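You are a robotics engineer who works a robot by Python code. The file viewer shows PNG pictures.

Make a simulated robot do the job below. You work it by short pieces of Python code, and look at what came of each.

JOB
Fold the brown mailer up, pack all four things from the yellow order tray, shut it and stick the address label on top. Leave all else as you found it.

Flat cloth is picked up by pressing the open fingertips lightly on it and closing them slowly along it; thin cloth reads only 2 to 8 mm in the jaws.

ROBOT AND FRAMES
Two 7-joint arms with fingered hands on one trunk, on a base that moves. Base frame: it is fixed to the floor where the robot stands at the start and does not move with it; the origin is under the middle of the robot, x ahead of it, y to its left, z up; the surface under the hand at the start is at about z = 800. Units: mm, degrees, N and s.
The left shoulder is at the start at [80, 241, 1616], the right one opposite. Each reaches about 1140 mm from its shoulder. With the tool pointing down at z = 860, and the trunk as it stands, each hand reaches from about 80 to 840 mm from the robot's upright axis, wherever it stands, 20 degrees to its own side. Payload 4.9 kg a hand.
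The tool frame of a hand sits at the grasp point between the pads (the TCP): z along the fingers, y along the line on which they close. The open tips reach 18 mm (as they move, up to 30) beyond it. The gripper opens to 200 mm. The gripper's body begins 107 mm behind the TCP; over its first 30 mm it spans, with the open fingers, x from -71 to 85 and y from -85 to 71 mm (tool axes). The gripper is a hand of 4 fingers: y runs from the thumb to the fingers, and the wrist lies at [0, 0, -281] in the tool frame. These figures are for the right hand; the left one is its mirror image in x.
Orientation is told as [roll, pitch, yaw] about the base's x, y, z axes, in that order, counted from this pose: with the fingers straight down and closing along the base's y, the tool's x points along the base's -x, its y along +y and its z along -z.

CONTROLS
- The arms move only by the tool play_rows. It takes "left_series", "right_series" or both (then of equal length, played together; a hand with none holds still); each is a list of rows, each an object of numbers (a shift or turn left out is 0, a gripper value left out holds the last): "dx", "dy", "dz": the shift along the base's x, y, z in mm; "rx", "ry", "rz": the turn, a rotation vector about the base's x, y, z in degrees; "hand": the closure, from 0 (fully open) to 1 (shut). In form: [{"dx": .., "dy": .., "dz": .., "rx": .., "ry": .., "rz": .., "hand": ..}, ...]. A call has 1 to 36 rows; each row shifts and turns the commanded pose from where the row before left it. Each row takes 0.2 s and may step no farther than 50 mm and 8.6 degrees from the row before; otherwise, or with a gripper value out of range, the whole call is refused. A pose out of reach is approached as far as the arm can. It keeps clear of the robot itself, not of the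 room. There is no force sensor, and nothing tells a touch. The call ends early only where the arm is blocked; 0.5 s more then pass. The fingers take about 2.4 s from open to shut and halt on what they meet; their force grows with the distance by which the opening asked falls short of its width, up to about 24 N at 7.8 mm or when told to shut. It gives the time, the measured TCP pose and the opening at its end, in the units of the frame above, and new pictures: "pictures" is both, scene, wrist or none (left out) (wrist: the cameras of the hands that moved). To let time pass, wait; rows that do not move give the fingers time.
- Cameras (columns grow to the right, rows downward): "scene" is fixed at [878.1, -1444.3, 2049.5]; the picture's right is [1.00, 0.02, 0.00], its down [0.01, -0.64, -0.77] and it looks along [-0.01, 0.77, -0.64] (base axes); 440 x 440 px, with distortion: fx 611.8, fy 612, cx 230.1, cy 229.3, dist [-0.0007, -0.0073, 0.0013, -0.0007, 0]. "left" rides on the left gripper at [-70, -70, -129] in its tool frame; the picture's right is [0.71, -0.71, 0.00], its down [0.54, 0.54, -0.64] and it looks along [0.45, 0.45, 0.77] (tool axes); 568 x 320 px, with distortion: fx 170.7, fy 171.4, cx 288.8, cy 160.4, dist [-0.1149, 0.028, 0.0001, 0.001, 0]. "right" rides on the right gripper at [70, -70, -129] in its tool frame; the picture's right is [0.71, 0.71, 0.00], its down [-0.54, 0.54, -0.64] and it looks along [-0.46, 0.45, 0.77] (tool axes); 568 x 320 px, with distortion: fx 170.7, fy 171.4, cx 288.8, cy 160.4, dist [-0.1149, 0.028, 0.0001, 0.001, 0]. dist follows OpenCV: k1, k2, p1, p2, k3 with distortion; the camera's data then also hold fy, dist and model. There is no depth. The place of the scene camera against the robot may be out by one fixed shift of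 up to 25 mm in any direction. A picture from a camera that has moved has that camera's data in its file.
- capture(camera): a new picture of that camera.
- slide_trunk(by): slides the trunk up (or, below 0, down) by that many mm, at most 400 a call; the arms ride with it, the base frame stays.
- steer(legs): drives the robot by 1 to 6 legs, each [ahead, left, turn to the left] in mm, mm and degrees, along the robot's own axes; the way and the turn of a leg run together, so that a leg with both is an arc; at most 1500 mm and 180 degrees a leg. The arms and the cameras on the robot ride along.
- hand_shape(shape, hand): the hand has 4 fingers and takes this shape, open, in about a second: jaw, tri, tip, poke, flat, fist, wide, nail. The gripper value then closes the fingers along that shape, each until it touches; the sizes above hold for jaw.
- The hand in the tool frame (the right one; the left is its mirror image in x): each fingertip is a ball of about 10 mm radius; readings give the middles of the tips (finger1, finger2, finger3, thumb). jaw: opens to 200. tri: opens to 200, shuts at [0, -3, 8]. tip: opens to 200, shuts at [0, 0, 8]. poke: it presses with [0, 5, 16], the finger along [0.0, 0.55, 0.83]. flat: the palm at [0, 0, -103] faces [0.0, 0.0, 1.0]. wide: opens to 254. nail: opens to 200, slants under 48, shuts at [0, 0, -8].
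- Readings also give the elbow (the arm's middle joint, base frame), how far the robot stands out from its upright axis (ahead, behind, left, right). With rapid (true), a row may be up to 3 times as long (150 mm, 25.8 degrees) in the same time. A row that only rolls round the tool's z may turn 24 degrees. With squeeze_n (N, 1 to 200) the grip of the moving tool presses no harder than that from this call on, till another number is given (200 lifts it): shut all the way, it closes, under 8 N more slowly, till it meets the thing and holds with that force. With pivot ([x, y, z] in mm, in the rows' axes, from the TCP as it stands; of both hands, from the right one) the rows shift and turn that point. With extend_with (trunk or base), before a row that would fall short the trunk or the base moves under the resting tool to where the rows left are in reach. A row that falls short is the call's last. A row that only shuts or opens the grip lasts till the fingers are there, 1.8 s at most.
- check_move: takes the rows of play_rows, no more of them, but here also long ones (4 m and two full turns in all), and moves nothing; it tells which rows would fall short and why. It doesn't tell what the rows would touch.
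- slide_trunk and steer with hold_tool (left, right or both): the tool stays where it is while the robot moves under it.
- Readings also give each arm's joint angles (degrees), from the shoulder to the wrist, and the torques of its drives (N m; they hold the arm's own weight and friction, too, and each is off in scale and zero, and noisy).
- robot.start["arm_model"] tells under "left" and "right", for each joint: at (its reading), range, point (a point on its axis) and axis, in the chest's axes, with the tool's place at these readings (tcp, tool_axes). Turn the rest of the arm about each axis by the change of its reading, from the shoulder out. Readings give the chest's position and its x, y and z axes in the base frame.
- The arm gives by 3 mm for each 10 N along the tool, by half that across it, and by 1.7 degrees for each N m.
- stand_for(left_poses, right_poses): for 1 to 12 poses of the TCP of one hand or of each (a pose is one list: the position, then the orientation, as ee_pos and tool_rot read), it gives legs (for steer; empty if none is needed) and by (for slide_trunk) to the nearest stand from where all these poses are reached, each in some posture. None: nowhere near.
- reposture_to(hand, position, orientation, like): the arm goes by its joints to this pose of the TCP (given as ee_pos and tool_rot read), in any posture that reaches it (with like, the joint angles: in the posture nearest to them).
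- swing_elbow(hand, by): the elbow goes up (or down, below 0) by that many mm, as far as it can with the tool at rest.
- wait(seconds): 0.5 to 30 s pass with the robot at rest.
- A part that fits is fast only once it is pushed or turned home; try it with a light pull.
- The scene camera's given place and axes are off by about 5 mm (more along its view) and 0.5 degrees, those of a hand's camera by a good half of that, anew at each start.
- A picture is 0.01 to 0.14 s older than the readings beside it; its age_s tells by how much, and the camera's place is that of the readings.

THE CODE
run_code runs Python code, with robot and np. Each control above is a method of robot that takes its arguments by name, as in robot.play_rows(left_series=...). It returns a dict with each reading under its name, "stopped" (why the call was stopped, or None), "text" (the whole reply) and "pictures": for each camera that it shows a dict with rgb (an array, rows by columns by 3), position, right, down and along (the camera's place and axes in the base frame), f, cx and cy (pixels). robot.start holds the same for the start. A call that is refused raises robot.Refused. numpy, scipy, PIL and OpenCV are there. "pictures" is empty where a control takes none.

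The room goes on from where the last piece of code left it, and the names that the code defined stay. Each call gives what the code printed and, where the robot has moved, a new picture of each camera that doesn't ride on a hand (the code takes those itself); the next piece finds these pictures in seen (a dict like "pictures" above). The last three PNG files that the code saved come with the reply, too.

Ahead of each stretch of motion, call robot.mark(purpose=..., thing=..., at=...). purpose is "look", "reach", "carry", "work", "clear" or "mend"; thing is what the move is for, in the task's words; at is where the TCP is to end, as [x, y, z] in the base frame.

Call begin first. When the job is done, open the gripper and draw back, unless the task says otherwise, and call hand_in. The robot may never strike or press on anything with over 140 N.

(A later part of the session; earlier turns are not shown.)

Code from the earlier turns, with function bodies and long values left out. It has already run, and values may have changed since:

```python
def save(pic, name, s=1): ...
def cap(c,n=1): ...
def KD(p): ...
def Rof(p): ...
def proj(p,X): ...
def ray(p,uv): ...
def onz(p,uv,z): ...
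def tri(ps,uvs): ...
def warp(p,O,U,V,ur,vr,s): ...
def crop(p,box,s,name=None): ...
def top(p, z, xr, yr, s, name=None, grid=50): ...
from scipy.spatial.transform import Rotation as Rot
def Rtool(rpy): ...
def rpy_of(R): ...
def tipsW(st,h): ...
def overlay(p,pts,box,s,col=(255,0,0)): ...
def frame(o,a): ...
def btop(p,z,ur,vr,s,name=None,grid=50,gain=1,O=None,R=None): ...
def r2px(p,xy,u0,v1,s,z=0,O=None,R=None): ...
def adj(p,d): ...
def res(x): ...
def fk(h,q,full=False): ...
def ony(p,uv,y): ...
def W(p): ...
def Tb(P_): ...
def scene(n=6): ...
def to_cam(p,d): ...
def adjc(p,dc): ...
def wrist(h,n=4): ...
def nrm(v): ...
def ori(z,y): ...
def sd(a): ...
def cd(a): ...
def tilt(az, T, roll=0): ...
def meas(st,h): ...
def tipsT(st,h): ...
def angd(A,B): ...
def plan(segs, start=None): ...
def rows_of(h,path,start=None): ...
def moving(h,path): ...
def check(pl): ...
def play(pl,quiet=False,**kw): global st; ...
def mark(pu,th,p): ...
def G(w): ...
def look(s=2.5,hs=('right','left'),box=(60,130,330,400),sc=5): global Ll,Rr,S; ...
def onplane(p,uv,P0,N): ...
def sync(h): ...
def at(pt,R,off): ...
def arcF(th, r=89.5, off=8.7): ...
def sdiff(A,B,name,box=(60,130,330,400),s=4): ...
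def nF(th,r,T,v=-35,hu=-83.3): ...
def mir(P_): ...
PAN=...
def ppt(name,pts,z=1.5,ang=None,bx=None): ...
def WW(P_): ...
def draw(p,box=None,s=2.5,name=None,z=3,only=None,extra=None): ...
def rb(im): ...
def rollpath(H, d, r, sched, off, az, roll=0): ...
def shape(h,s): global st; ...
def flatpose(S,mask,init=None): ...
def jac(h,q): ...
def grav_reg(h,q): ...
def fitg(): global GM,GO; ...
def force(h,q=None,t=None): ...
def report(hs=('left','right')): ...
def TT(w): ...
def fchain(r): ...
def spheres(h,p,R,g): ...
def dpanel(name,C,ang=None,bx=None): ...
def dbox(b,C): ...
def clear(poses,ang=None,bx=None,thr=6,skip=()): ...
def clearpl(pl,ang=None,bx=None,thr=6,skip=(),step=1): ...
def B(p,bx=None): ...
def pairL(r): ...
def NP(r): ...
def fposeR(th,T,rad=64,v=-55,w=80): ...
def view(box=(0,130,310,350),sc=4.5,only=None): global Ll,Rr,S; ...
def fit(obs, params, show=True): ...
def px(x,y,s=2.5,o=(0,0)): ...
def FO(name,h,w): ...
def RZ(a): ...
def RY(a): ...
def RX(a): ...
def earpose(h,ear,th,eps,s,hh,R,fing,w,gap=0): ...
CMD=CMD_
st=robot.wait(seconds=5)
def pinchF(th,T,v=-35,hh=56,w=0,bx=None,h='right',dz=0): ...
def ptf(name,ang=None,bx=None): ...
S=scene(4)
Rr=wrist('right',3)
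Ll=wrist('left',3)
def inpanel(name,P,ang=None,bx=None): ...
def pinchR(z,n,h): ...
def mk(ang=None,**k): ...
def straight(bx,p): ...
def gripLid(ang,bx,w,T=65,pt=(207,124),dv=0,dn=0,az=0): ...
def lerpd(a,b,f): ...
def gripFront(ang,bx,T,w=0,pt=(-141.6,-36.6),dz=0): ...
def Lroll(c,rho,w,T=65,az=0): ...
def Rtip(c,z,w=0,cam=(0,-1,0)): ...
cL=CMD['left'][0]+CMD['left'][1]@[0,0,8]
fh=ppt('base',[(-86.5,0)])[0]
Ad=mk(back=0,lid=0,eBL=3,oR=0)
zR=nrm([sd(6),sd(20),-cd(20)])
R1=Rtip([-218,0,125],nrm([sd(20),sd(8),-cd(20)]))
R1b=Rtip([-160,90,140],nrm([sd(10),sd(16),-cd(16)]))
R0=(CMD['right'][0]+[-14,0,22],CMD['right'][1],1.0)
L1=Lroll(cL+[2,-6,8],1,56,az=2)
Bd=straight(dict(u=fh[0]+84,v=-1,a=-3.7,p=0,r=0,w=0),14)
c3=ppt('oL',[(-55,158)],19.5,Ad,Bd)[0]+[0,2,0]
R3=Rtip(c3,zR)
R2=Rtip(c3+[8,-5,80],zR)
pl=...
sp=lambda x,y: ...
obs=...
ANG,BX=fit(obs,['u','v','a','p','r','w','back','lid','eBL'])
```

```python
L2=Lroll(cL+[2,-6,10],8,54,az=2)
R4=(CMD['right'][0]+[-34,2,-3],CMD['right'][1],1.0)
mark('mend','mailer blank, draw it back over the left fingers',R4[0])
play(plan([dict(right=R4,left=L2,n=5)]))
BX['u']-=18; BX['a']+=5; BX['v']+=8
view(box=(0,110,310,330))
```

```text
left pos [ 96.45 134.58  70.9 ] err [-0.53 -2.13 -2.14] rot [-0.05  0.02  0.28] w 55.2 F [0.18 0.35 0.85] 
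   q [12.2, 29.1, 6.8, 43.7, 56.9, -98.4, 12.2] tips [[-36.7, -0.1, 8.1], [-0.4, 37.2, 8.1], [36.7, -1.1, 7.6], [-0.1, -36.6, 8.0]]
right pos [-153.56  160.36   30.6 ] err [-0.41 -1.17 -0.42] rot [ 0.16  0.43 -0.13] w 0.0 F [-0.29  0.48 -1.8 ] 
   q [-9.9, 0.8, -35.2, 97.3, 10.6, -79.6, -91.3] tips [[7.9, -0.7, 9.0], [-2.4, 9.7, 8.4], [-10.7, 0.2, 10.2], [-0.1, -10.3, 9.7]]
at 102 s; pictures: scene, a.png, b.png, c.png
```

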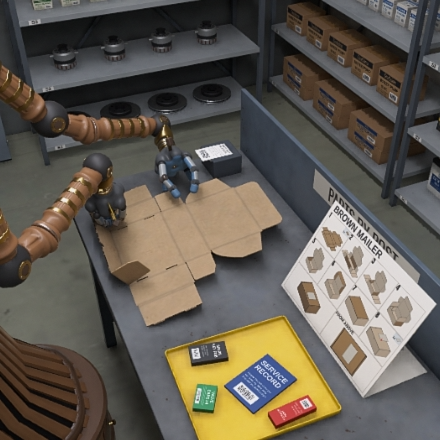

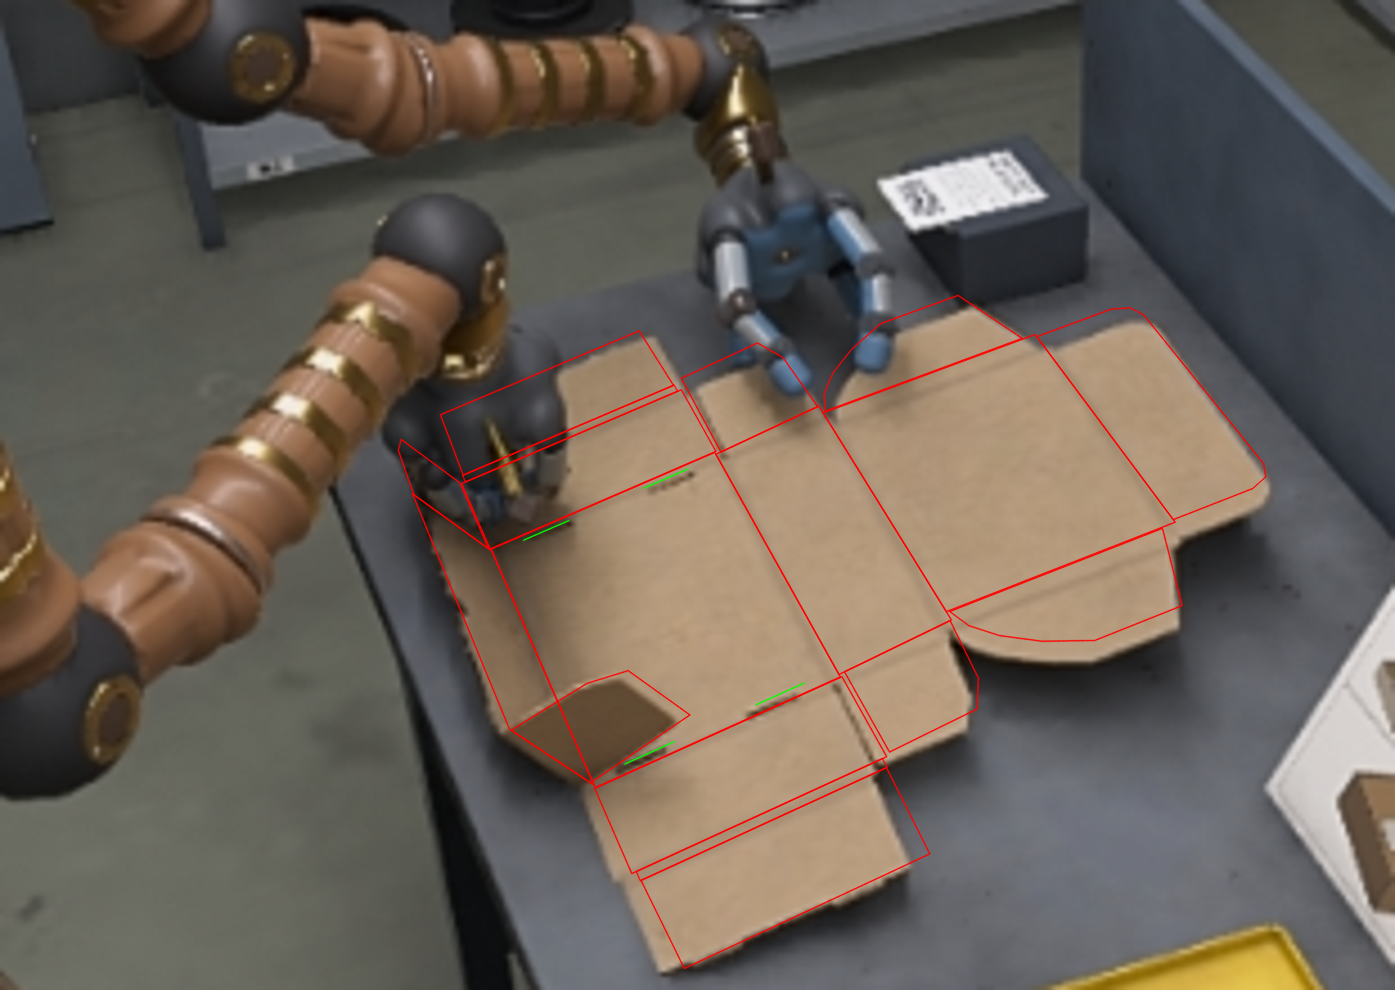

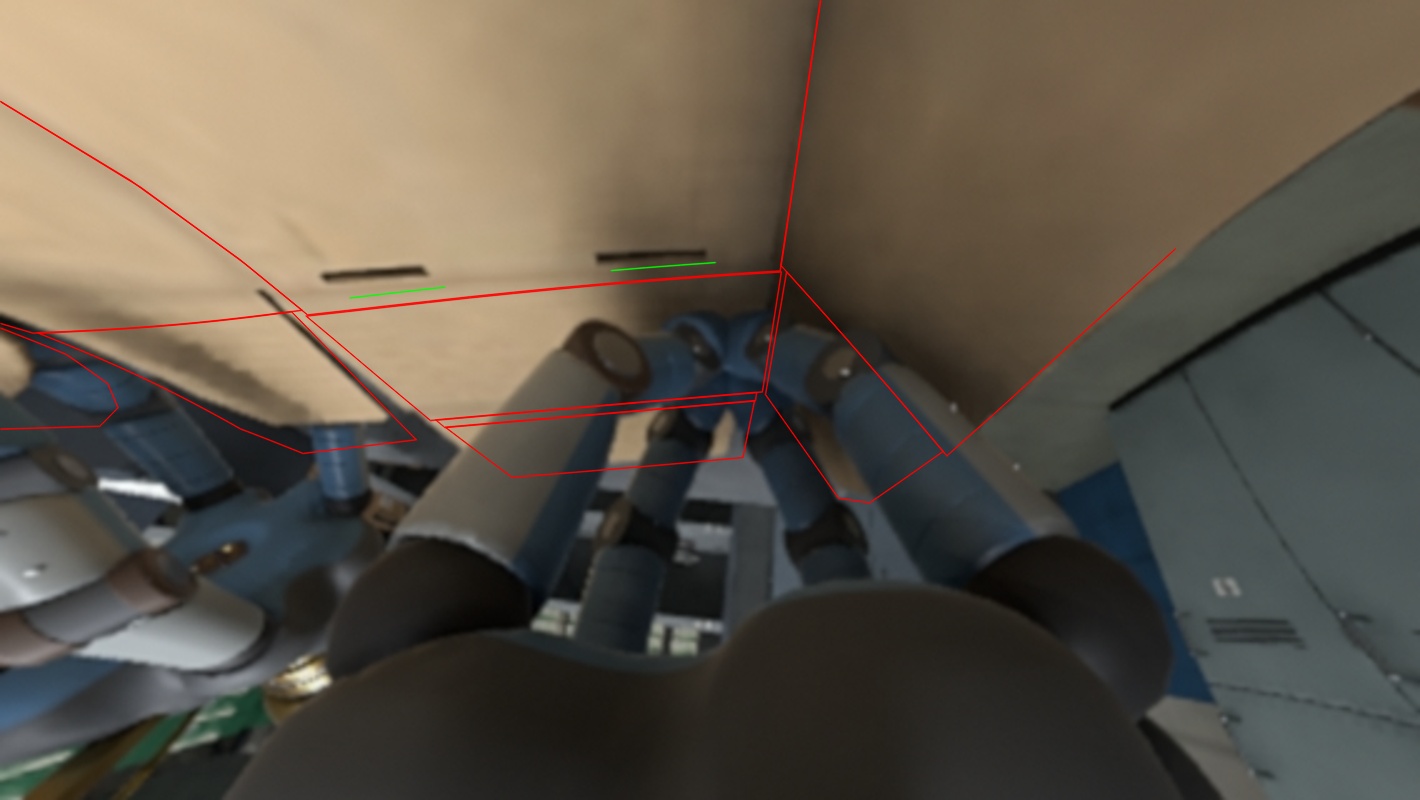

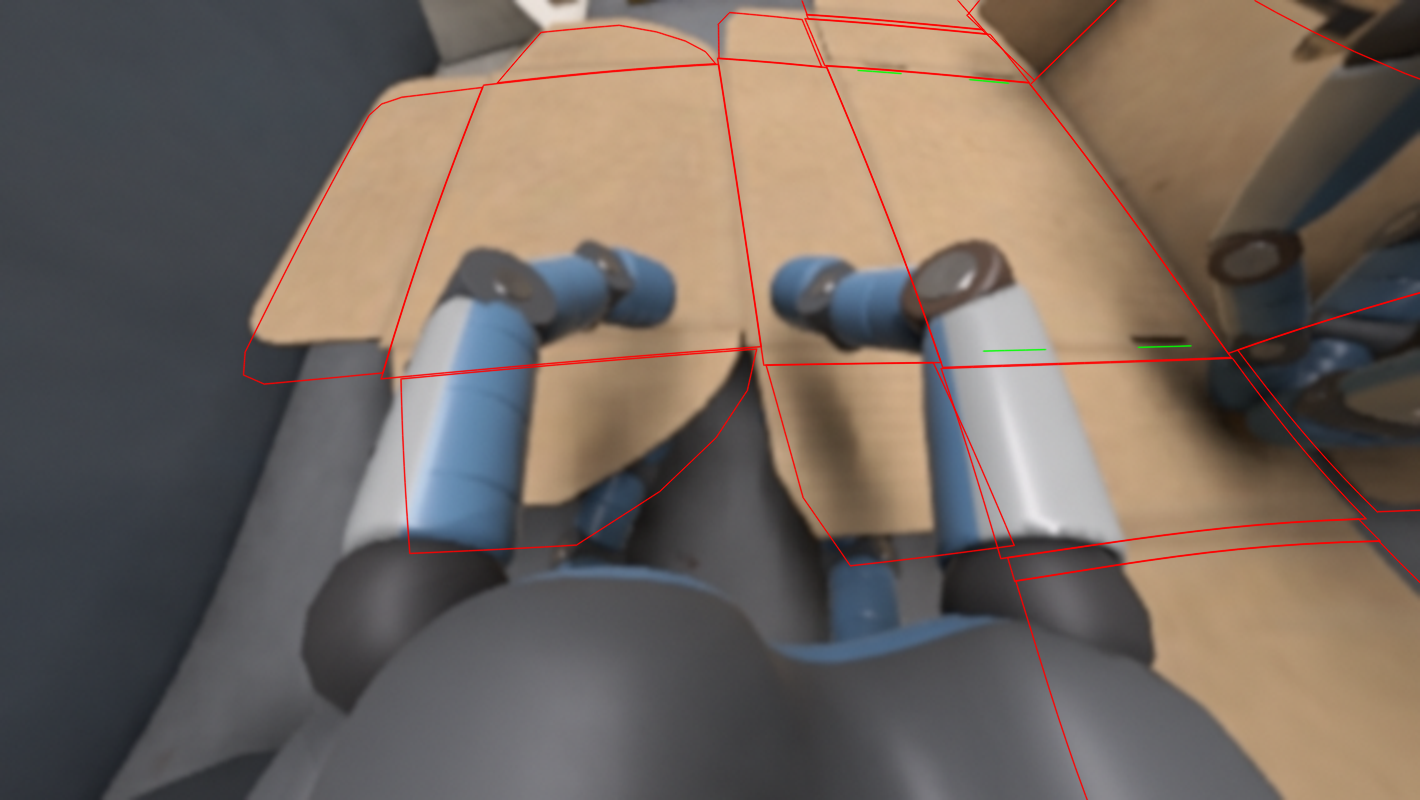

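```python
obs=[(S,'iL',(81,301),sp(653,335)),(S,'iR',(81,-301),sp(910,865)),(S,'iR',(-81,-301),sp(662,973)),(S,'base',(46,-124.5),sp(772,707)),(S,'base',(46,124.5),sp(670,482)),
(S,'dR',(305,-194),sp(1180,626)),(S,'dL',(305,194),sp(972,306)),(S,'lid',(336,-119),sp(1178,547)),
(Rr,'base',(46,124.5),px(374,274)),(Rr,'base',(-46,124.5),px(651,257)),(Ll,'eBL',(152,210),px(820,536)),(Ll,'lid',(336,119),px(382,338)),(Ll,'lid',(168,122),px(743,333))]
ANG,BX=fit(obs,['u','v','a','p','r','w','back','lid','eBL'])
for i,p in enumerate(tipsT(st,'left')): print(i,p.round(1),inpanel('back',p).round(1))
L3=Lroll(cL+[4,-12,4],19,44,az=1)
L4=Lroll(cL+[5,-16,0],18,30,az=0)
R5=(CMD['right'][0]+[-18,3,-1],CMD['right'][1],1.0); R6=(CMD['right'][0]+[-30,5,-1],CMD['right'][1],1.0)
mark('mend','mailer blank, draw it back over the left fingers',R6[0])
play(plan([dict(right=R5,left=L3,n=3),dict(right=R6,left=L4,n=3)]))
BX['u']-=24; BX['a']+=2; BX['v']+=2
view(box=(0,110,310,330))
```

```text
{'u': np.float64(-87.9), 'v': np.float64(-5.5), 'a': np.float64(-3.3), 'p': np.float64(-11.5), 'r': np.float64(-0.1), 'w': np.float64(34.7), 'back': np.float64(0.8), 'lid': np.float64(-3.4), 'eBL': np.float64(8.3)} res [ 0.3 -0.5 -0.6 -0.8  0.1 -0.2 -0.4  0.4  0.2  0.4 -0.4 -0.3 -0.3 -0.4 -0.6  0.3 -0.   0.1  0.1 -0.4 -0.5  1.6 -0.7  0.2  0.2  0.3  0.6  0.2 -0.4
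 -0.3 -1.2 -1.   0.2  0.8  0.6  0.5  0.2  1.7 -1.2]
0 [117.5 114.1  94.4] [208.3 131.2  34.8]
1 [126.7 135.5  47.8] [206.2 153.1 -12.4]
2 [ 74.  140.6  41.4] [153.2 155.2  -7.4]
3 [ 66.5 119.1  87.2] [156.8 133.2  38.6]
left pos [ 98.29 125.3   59.8 ] err [-1.44 -1.42 -3.24] rot [-0.07  0.11  0.2 ] w 40.8 F [-0.15  0.86  0.76] 
   q [11.5, 28.1, 6.6, 43.8, 58.0, -95.8, 1.9] tips [[-14.9, 0.1, 0.7], [0.7, 16.4, 0.1], [14.7, -0.1, 0.1], [0.4, -19.6, 2.5]]
right pos [-183.87  165.18   28.9 ] err [-0.72 -1.35 -1.12] rot [ 0.16  0.43 -0.13] w 0.0 F [ 0.39  0.54 -0.42] 
   q [-10.8, -1.9, -35.9, 99.5, 8.6, -79.4, -90.0] tips [[7.9, -0.7, 9.0], [-2.4, 9.7, 8.4], [-8.9, 1.1, 10.3], [-0.1, -10.3, 9.7]]
at 104 s; pictures: scene, a.png, b.png, c.png
```

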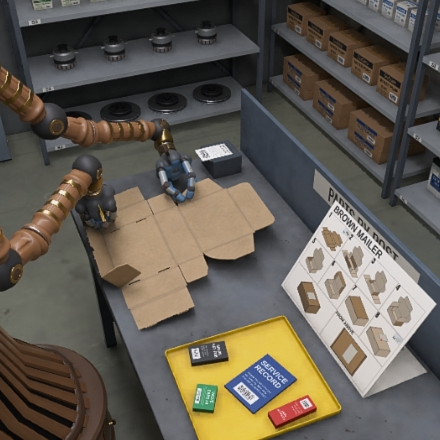

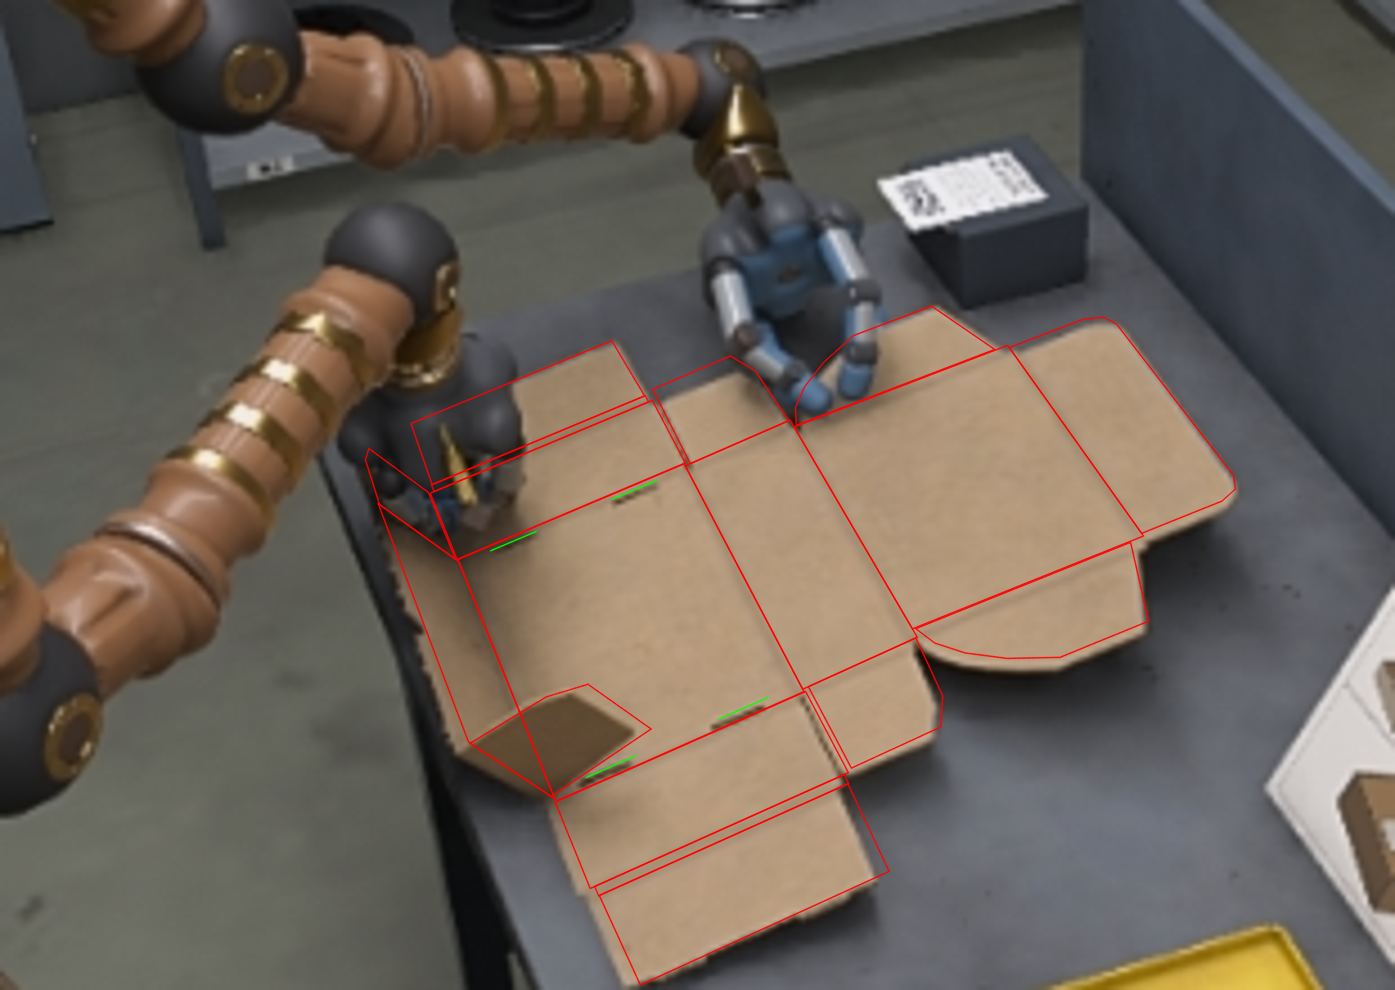

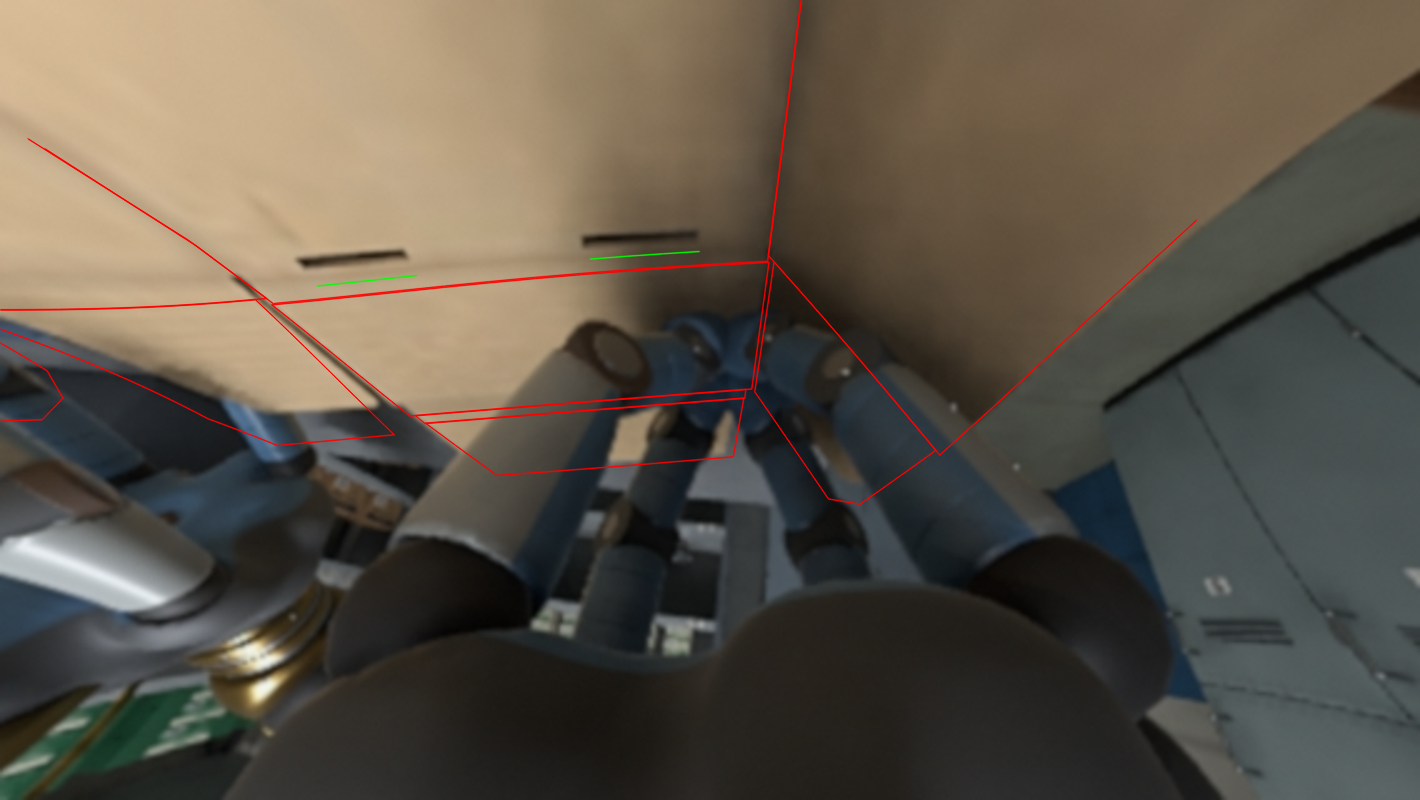

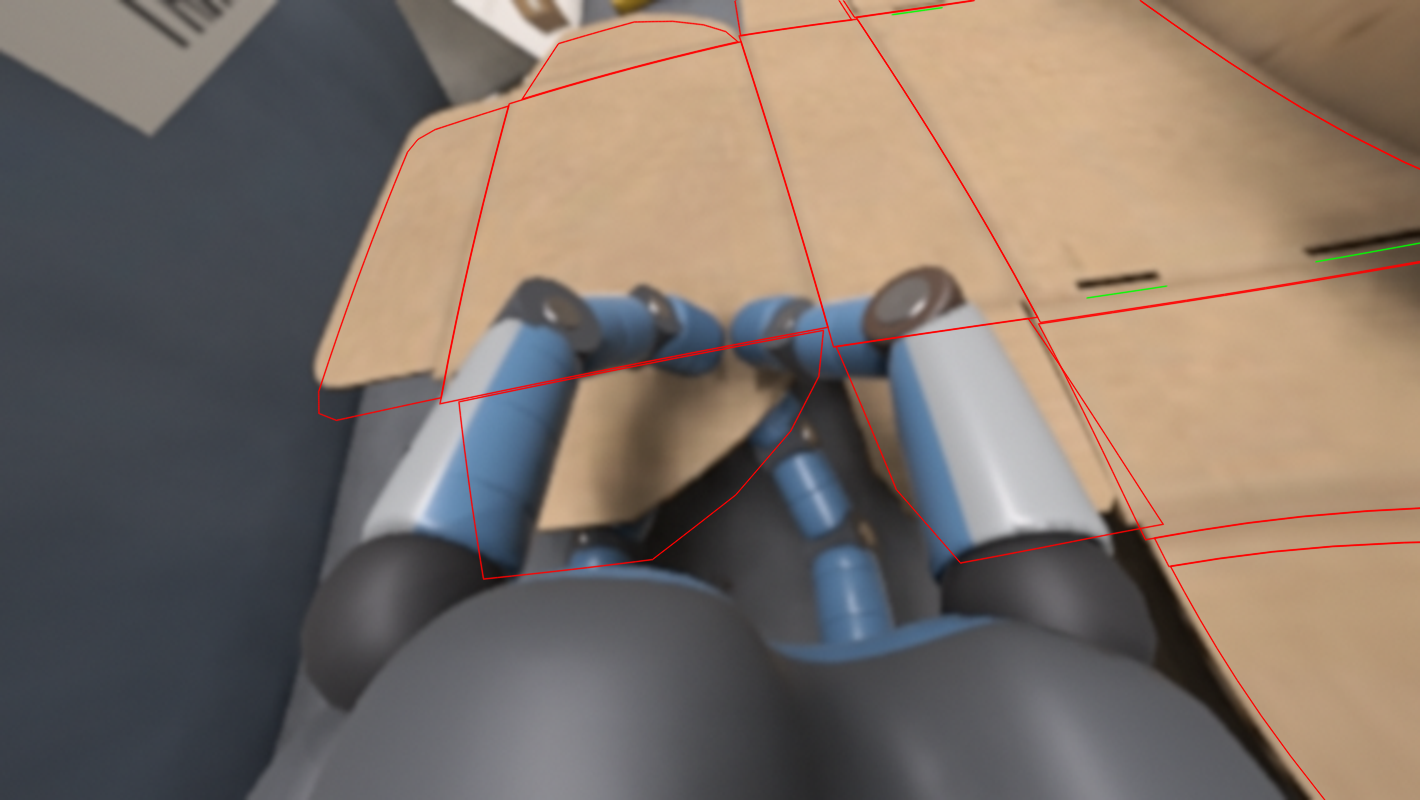

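```python
obs=[(S,'iL',(81,301),sp(613,343)),(S,'iR',(81,-301),sp(877,877)),(S,'base',(46,-124.5),sp(738,718)),(S,'base',(46,124.5),sp(635,495)),(S,'base',(-46,-124.5),sp(606,775)),
(S,'dR',(305,-194),sp(1146,632)),(S,'dL',(305,194),sp(934,308)),(S,'lid',(336,-119),sp(1143,546)),
(Rr,'base',(46,124.5),px(353,259)),(Rr,'base',(-46,124.5),px(640,238)),(Ll,'base',(46,124.5),px(1118,280)),(Ll,'lid',(336,119),px(434,372)),(Ll,'dL',(242,194),px(628,522)),(Ll,'eBL',(90,210),px(1108,511))]
ANG,BX=fit(obs,['u','v','a','p','r','w','back','lid','eBL','dL'])
for i,p in enumerate(tipsT(st,'left')): print(i,p.round(1),inpanel('lid',p).round(1))
gL=inpanel('lid',tipsT(st,'left').mean(0)); print(gL)
fh=ppt('base',[(-86.5,0)],1.5)[0]; print(fh)
BF=dict(u=fh[0]+86.5*cd(BX['a']),v=fh[1]+86.5*sd(BX['a']),a=BX['a'],p=0,r=0,w=0); print(BF)
```

```text
{'u': np.float64(-114.2), 'v': np.float64(-9.0), 'a': np.float64(-2.6), 'p': np.float64(-12.9), 'r': np.float64(-0.2), 'w': np.float64(36.3), 'back': np.float64(2.2), 'lid': np.float64(-6.5), 'eBL': np.float64(-2.0), 'dL': np.float64(5.6)} res [-0.2 -0.8 -1.1 -0.8  0.1 -0.2  0.1 -0.2 -0.2  0.  -0.4 -0.4 -0.3 -0.  -0.1  0.7 -0.2  0.2  1.2 -0.9 -0.5  0.6 -0.3  0.   1.1 -0.9  0.7 -0.1 -0.2
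 -0.2  0.4 -1.   0.3  0.3  0.7 -0.2 -0.6  1.4 -0.7 -0.1  0.   0. ]
0 [104.8 119.   71.7] [217.5 137.8   7.3]
1 [112.8 128.5  52.8] [222.2 147.6 -12.4]
2 [ 91.9 130.8  47.8] [200.6 149.  -14.3]
3 [ 80.4 119.6  66. ] [192.5 137.2   5.4]
[208.21 142.89  -3.5 ]
[-196.66   -5.26   -0.69]
{'u': np.float64(-110.24448624221061), 'v': np.float64(-9.166538364478075), 'a': np.float64(-2.5873274582338537), 'p': 0, 'r': 0, 'w': 0}
at 104 s; pictures: none, as the robot has not moved
```

```python
def pushLid(th,bx,w=44,T=65,pt=(211,134),lid=-4):
    A=mk(back=th,lid=lid,tuck=0,eBL=0,dL=0)
    Rl,_=ptf('lid',A,bx); z=RZ(bx['a'])@np.array([0,-sd(T),-cd(T)]); R=pinchR(z,Rl[:,2],'left')
    c=ppt('lid',[pt],-11,A,bx)[0]+[0,1.5,3]
    return (at(c,R,NP(10+w/2)),R,G(w)),A
def holdR(bx,ub,vb,T,h,az=0):
    R=pinchR(RZ(bx['a']+az)@np.array([sd(T),0,-cd(T)]),RZ(bx['a'])@np.array([0,-1.,0]),'right'); return (at(B([ub,vb,h],bx)+[0,1.5,0],R,[0,0,9]),R,1.0)
H0=holdR(BF,-42,20,18,40); H1=holdR(BF,-42,20,18,26); H2=holdR(BF,-42,20,18,5)
Hm=(CMD['right'][0]+[16,-35,14],Rot.from_matrix([CMD['right'][1],H0[1]]).mean().as_matrix(),1.0)
La,_=pushLid(24,BF); Lb,Ab=pushLid(30,BF)
print(CMD['left'][0],La[0],Lb[0])
pl=plan([dict(right=Hm),dict(right=H0,v=40),dict(right=H1,v=14),dict(right=H2,left=La,n=4)])
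clearpl(pl,thr=3,skip=('dL','lid')); check(pl)
print(clear({'left':La,'right':H2},mk(Ab,back=24),BF))
```

```text
[ 99.73 126.72  63.04] [ 92.69 115.67  63.22] [ 85.98 116.43  74.55]
0 ['r:f10-front -3', 'r:f11-eFL 2']
6 ['r:f1tip-base -1']
7 ['r:f1tip-base -6']
8 ['r:f1tip-base -10', 'r:f1tip-table -2']
9 ['l:thtip-back 3', 'r:f12-base -10', 'r:f10-front 0', 'r:f1tip-table -7']
left 10 rows: every row is in reach
left fingertips at the last pose, as now bent (base frame): [[743.0, 135.0, 872.0], [747.0, 145.0, 853.0], [730.0, 141.0, 850.0], [724.0, 128.0, 866.0]]
right 10 rows: every row is in reach
right fingertips at the last pose, as now bent (base frame): [[553.0, -61.0, 803.0], [548.0, -46.0, 803.0], [560.0, -43.0, 806.0], [566.0, -57.0, 806.0]]
['l:f2tip-lid 5', 'l:f2tip-dL -2', 'r:f1tip-base -10', 'r:f10-front -10', 'r:f1tip-table -7']
at 105 s; pictures: scene
```

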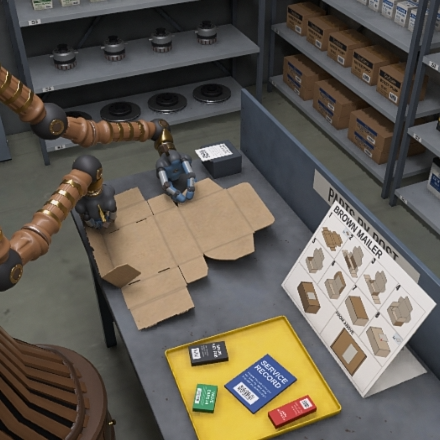

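```python
H0=holdR(BF,-36,20,10,42); H1=holdR(BF,-36,20,10,27); H2=holdR(BF,-36,20,10,5)
Hm=(CMD['right'][0]+[20,-35,14],Rot.from_matrix([CMD['right'][1],H0[1]]).mean().as_matrix(),1.0)
La,Aa=pushLid(25,BF)
pl=plan([dict(right=Hm),dict(right=H0,v=40),dict(right=H1,v=15),dict(right=H2,left=La,n=4)])
mark('work','mailer, hold the base and start the back wall',H2[0])
play(pl)
ANG,BX=Aa,dict(BF)
view(box=(0,110,310,330))
```

```text
left pos [ 89.63 114.18  63.4 ] err [-2.02 -1.61 -1.76] rot [ 0.12 -0.06  0.15] w 45.3 F [-1.47 -0.45  2.58] 
   q [10.9, 28.3, 5.6, 43.7, 57.9, -96.8, -1.9] tips [[-29.7, -0.2, 8.4], [0.5, 34.9, 8.4], [35.9, 1.0, 8.5], [-0.4, -31.0, 7.9]]
right pos [-146.18   13.45   23.6 ] err [ 0.69 -0.56  9.74] rot [0.05 0.25 0.02] w 0.0 F [  3.55   2.78 -25.04] 
   q [-7.8, -5.3, -30.5, 103.7, -9.0, -91.4, -95.6] tips [[7.9, -0.7, 9.0], [-2.3, 9.5, 8.5], [-8.8, -0.4, 10.0], [-0.1, -10.3, 9.7]]
at 107 s; pictures: scene, a.png, b.png, c.png
```

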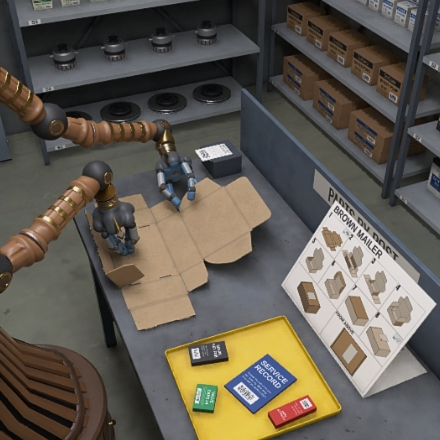

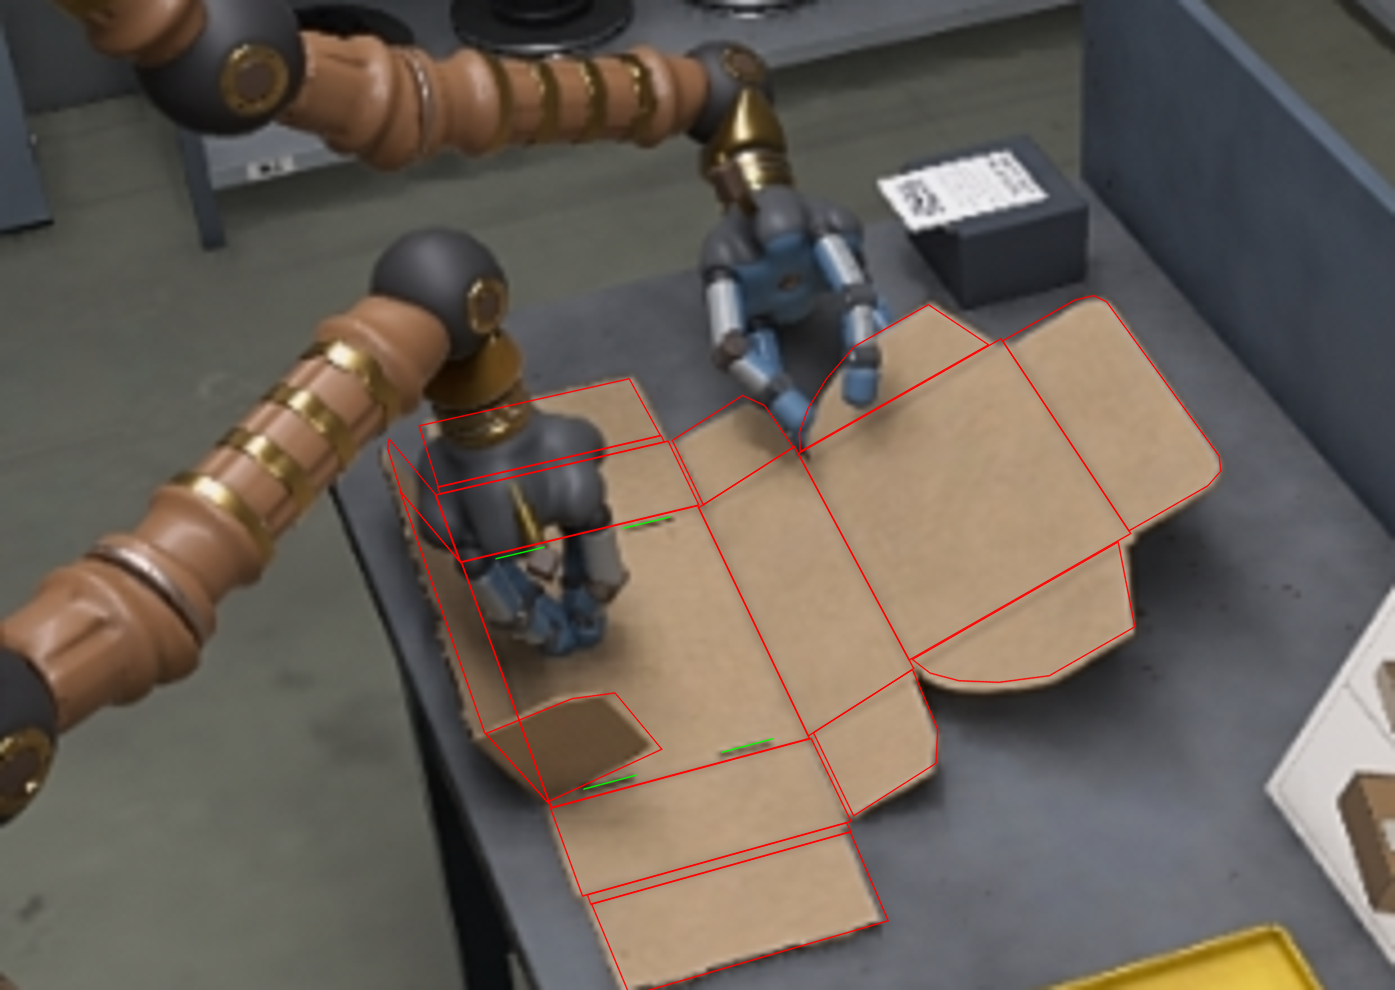

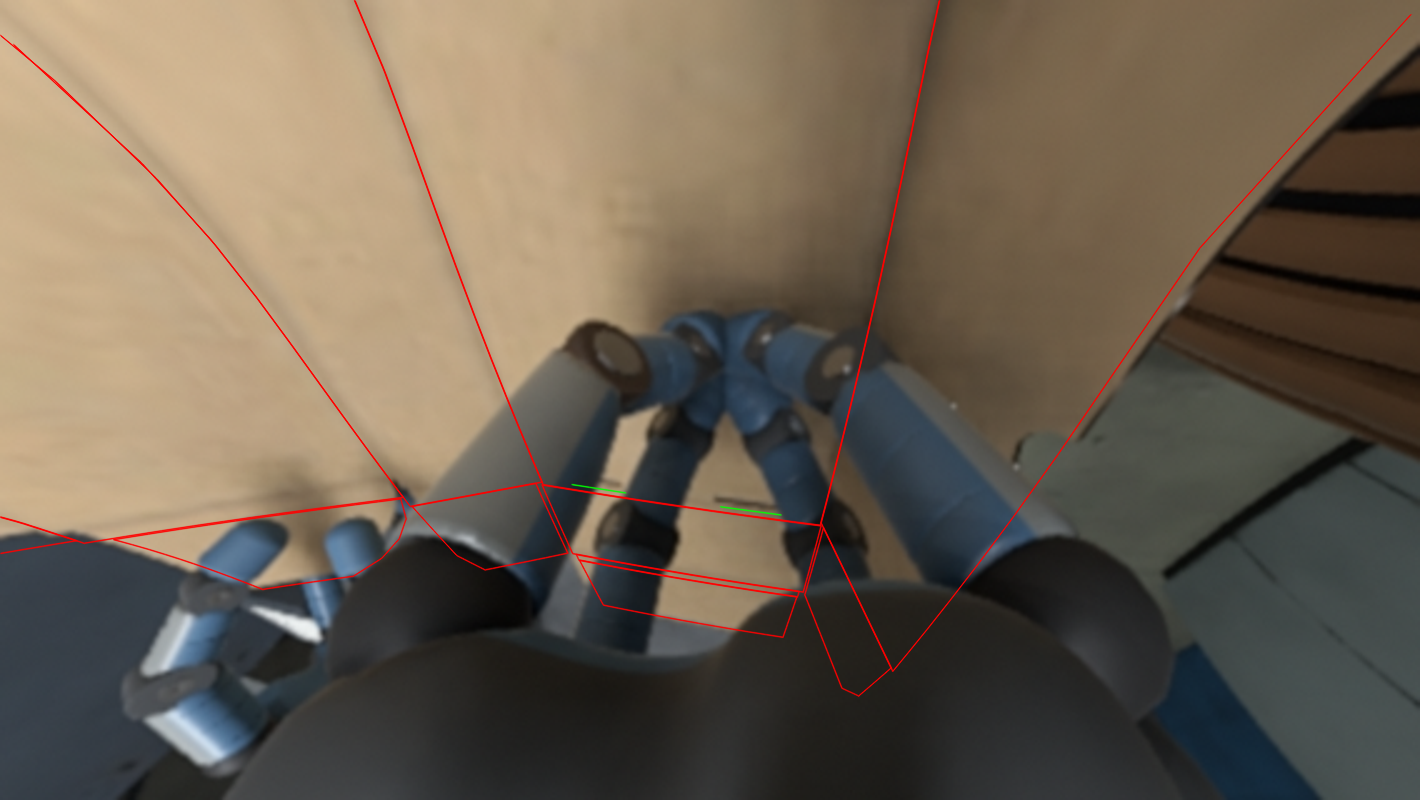

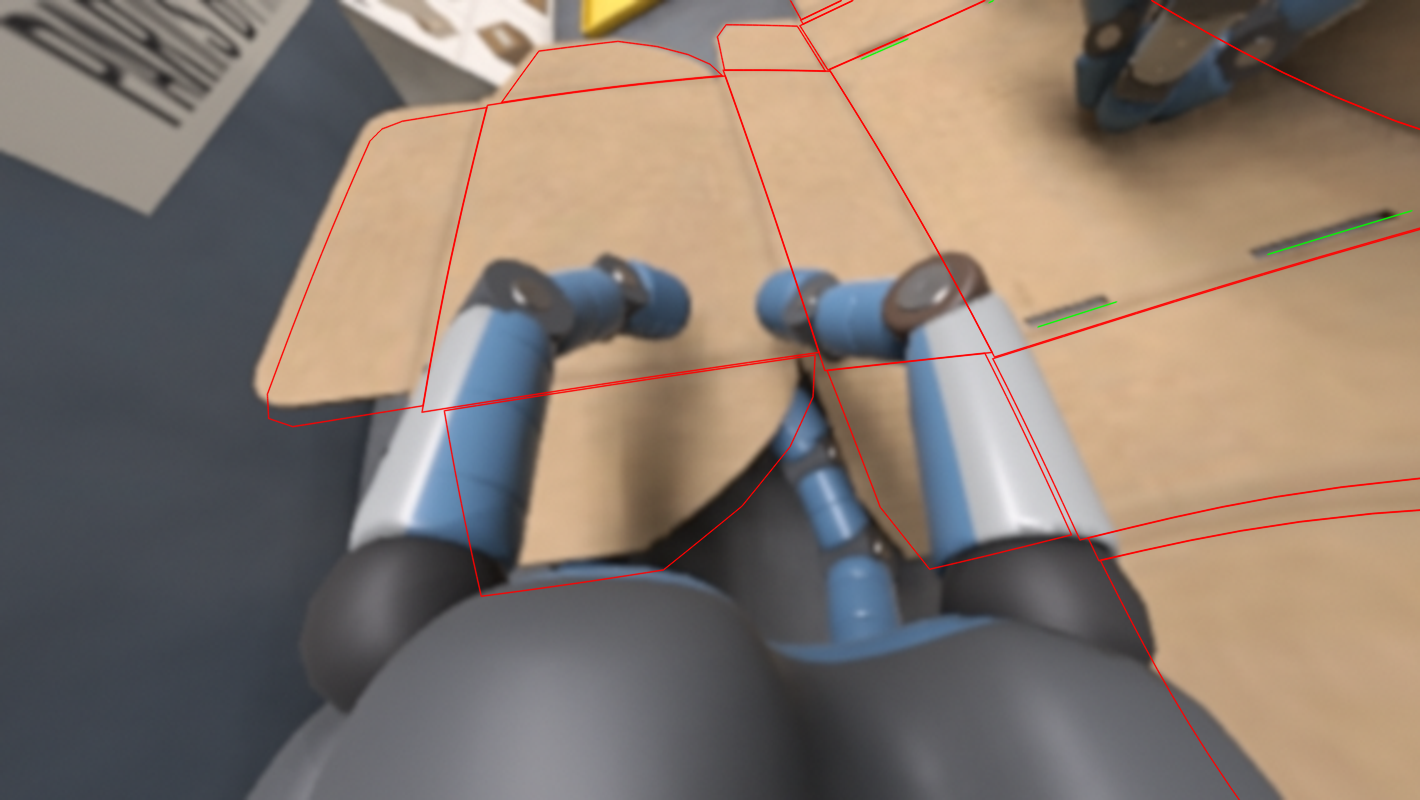

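```python
BF['v']-=3
segs=[]
for th in list(range(33,122,8))+[126]:
    l,A=pushLid(th,BF,pt=(213,133),lid=-3*cd(min(th,90)))
    f=np.clip((th-73)/(126-73),0,1)
    r=holdR(BF,-36-5*f,23,10+24*f,3.5+5*f**1.5)
    segs.append(dict(left=l,right=r,w=8.5)); print(th,clear({'left':l,'right':r},A,BF,thr=3,skip=('base','table','front')))
pl=plan(segs); check(pl)
```

```text
33 ['l:f2tip-lid 3', 'l:f2tip-dL -2']
41 ['l:f2tip-lid 2', 'l:f3tip-dL -2']
49 ['l:f2tip-lid 2', 'l:f2tip-dL -1']
57 ['l:f2tip-lid 1', 'l:f2tip-dL -1']
65 ['l:f2tip-lid 1', 'l:f2tip-dL -1']
73 ['l:f2tip-lid 1', 'l:f3tip-dL -0']
81 ['l:f2tip-lid 2', 'l:f3tip-dL 0']
89 ['l:f2tip-lid 2', 'l:f3tip-dL 0']
97 ['l:f2tip-lid 2', 'l:f2tip-dL 1']
105 ['l:f2tip-lid 3', 'l:f3tip-dL 1']
113 ['l:f3tip-dL 2']
121 ['l:f3tip-dL 2']
126 ['l:f3tip-dL 2']
left 15 rows: every row is in reach
left fingertips at the last pose, as now bent (base frame): [[528.0, 56.0, 907.0], [568.0, 57.0, 933.0], [588.0, 85.0, 895.0], [544.0, 79.0, 873.0]]
right 15 rows: every row is in reach
right fingertips at the last pose, as now bent (base frame): [[556.0, -60.0, 806.0], [551.0, -47.0, 806.0], [561.0, -45.0, 811.0], [566.0, -57.0, 812.0]]
at 107 s; pictures: scene
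```

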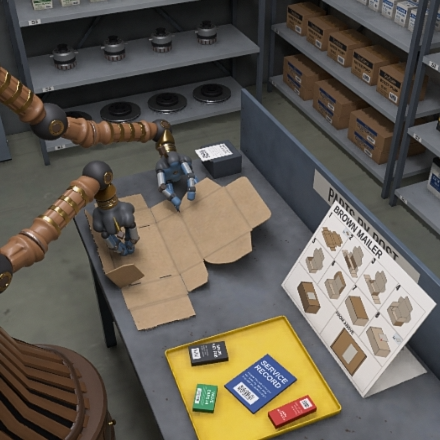

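```python
mark('work','mailer back wall, fold up',segs[-1]['left'][0])
play(pl)
ANG,BX=mk(A,front=45),dict(BF)
view(box=(0,110,310,330))
```

```text
left pos [-102.41  133.69  105.  ] err [-1.29 -0.88 -1.7 ] rot [-0.35 -0.05  0.23] w 44.9 F [-1.08 -0.18 -1.67] 
   q [17.0, -0.2, 4.6, 88.2, 62.7, -110.5, -90.7] tips [[-30.7, 0.2, 7.5], [0.7, 32.0, 7.6], [30.6, 0.1, 8.2], [0.4, -32.6, 7.7]]
right pos [-155.32   14.84   23.6 ] err [-0.13  0.45  7.64] rot [ 0.25  0.26 -0.14] w 0.0 F [  3.63   1.88 -18.8 ] 
   q [-10.1, -17.9, -32.2, 106.5, -33.7, -67.0, -86.9] tips [[7.7, -1.7, 8.8], [-1.6, 8.0, 6.7], [-9.0, -1.5, 10.7], [-0.5, -12.2, 10.4]]
at 112 s; pictures: scene, a.png, b.png, c.png
```

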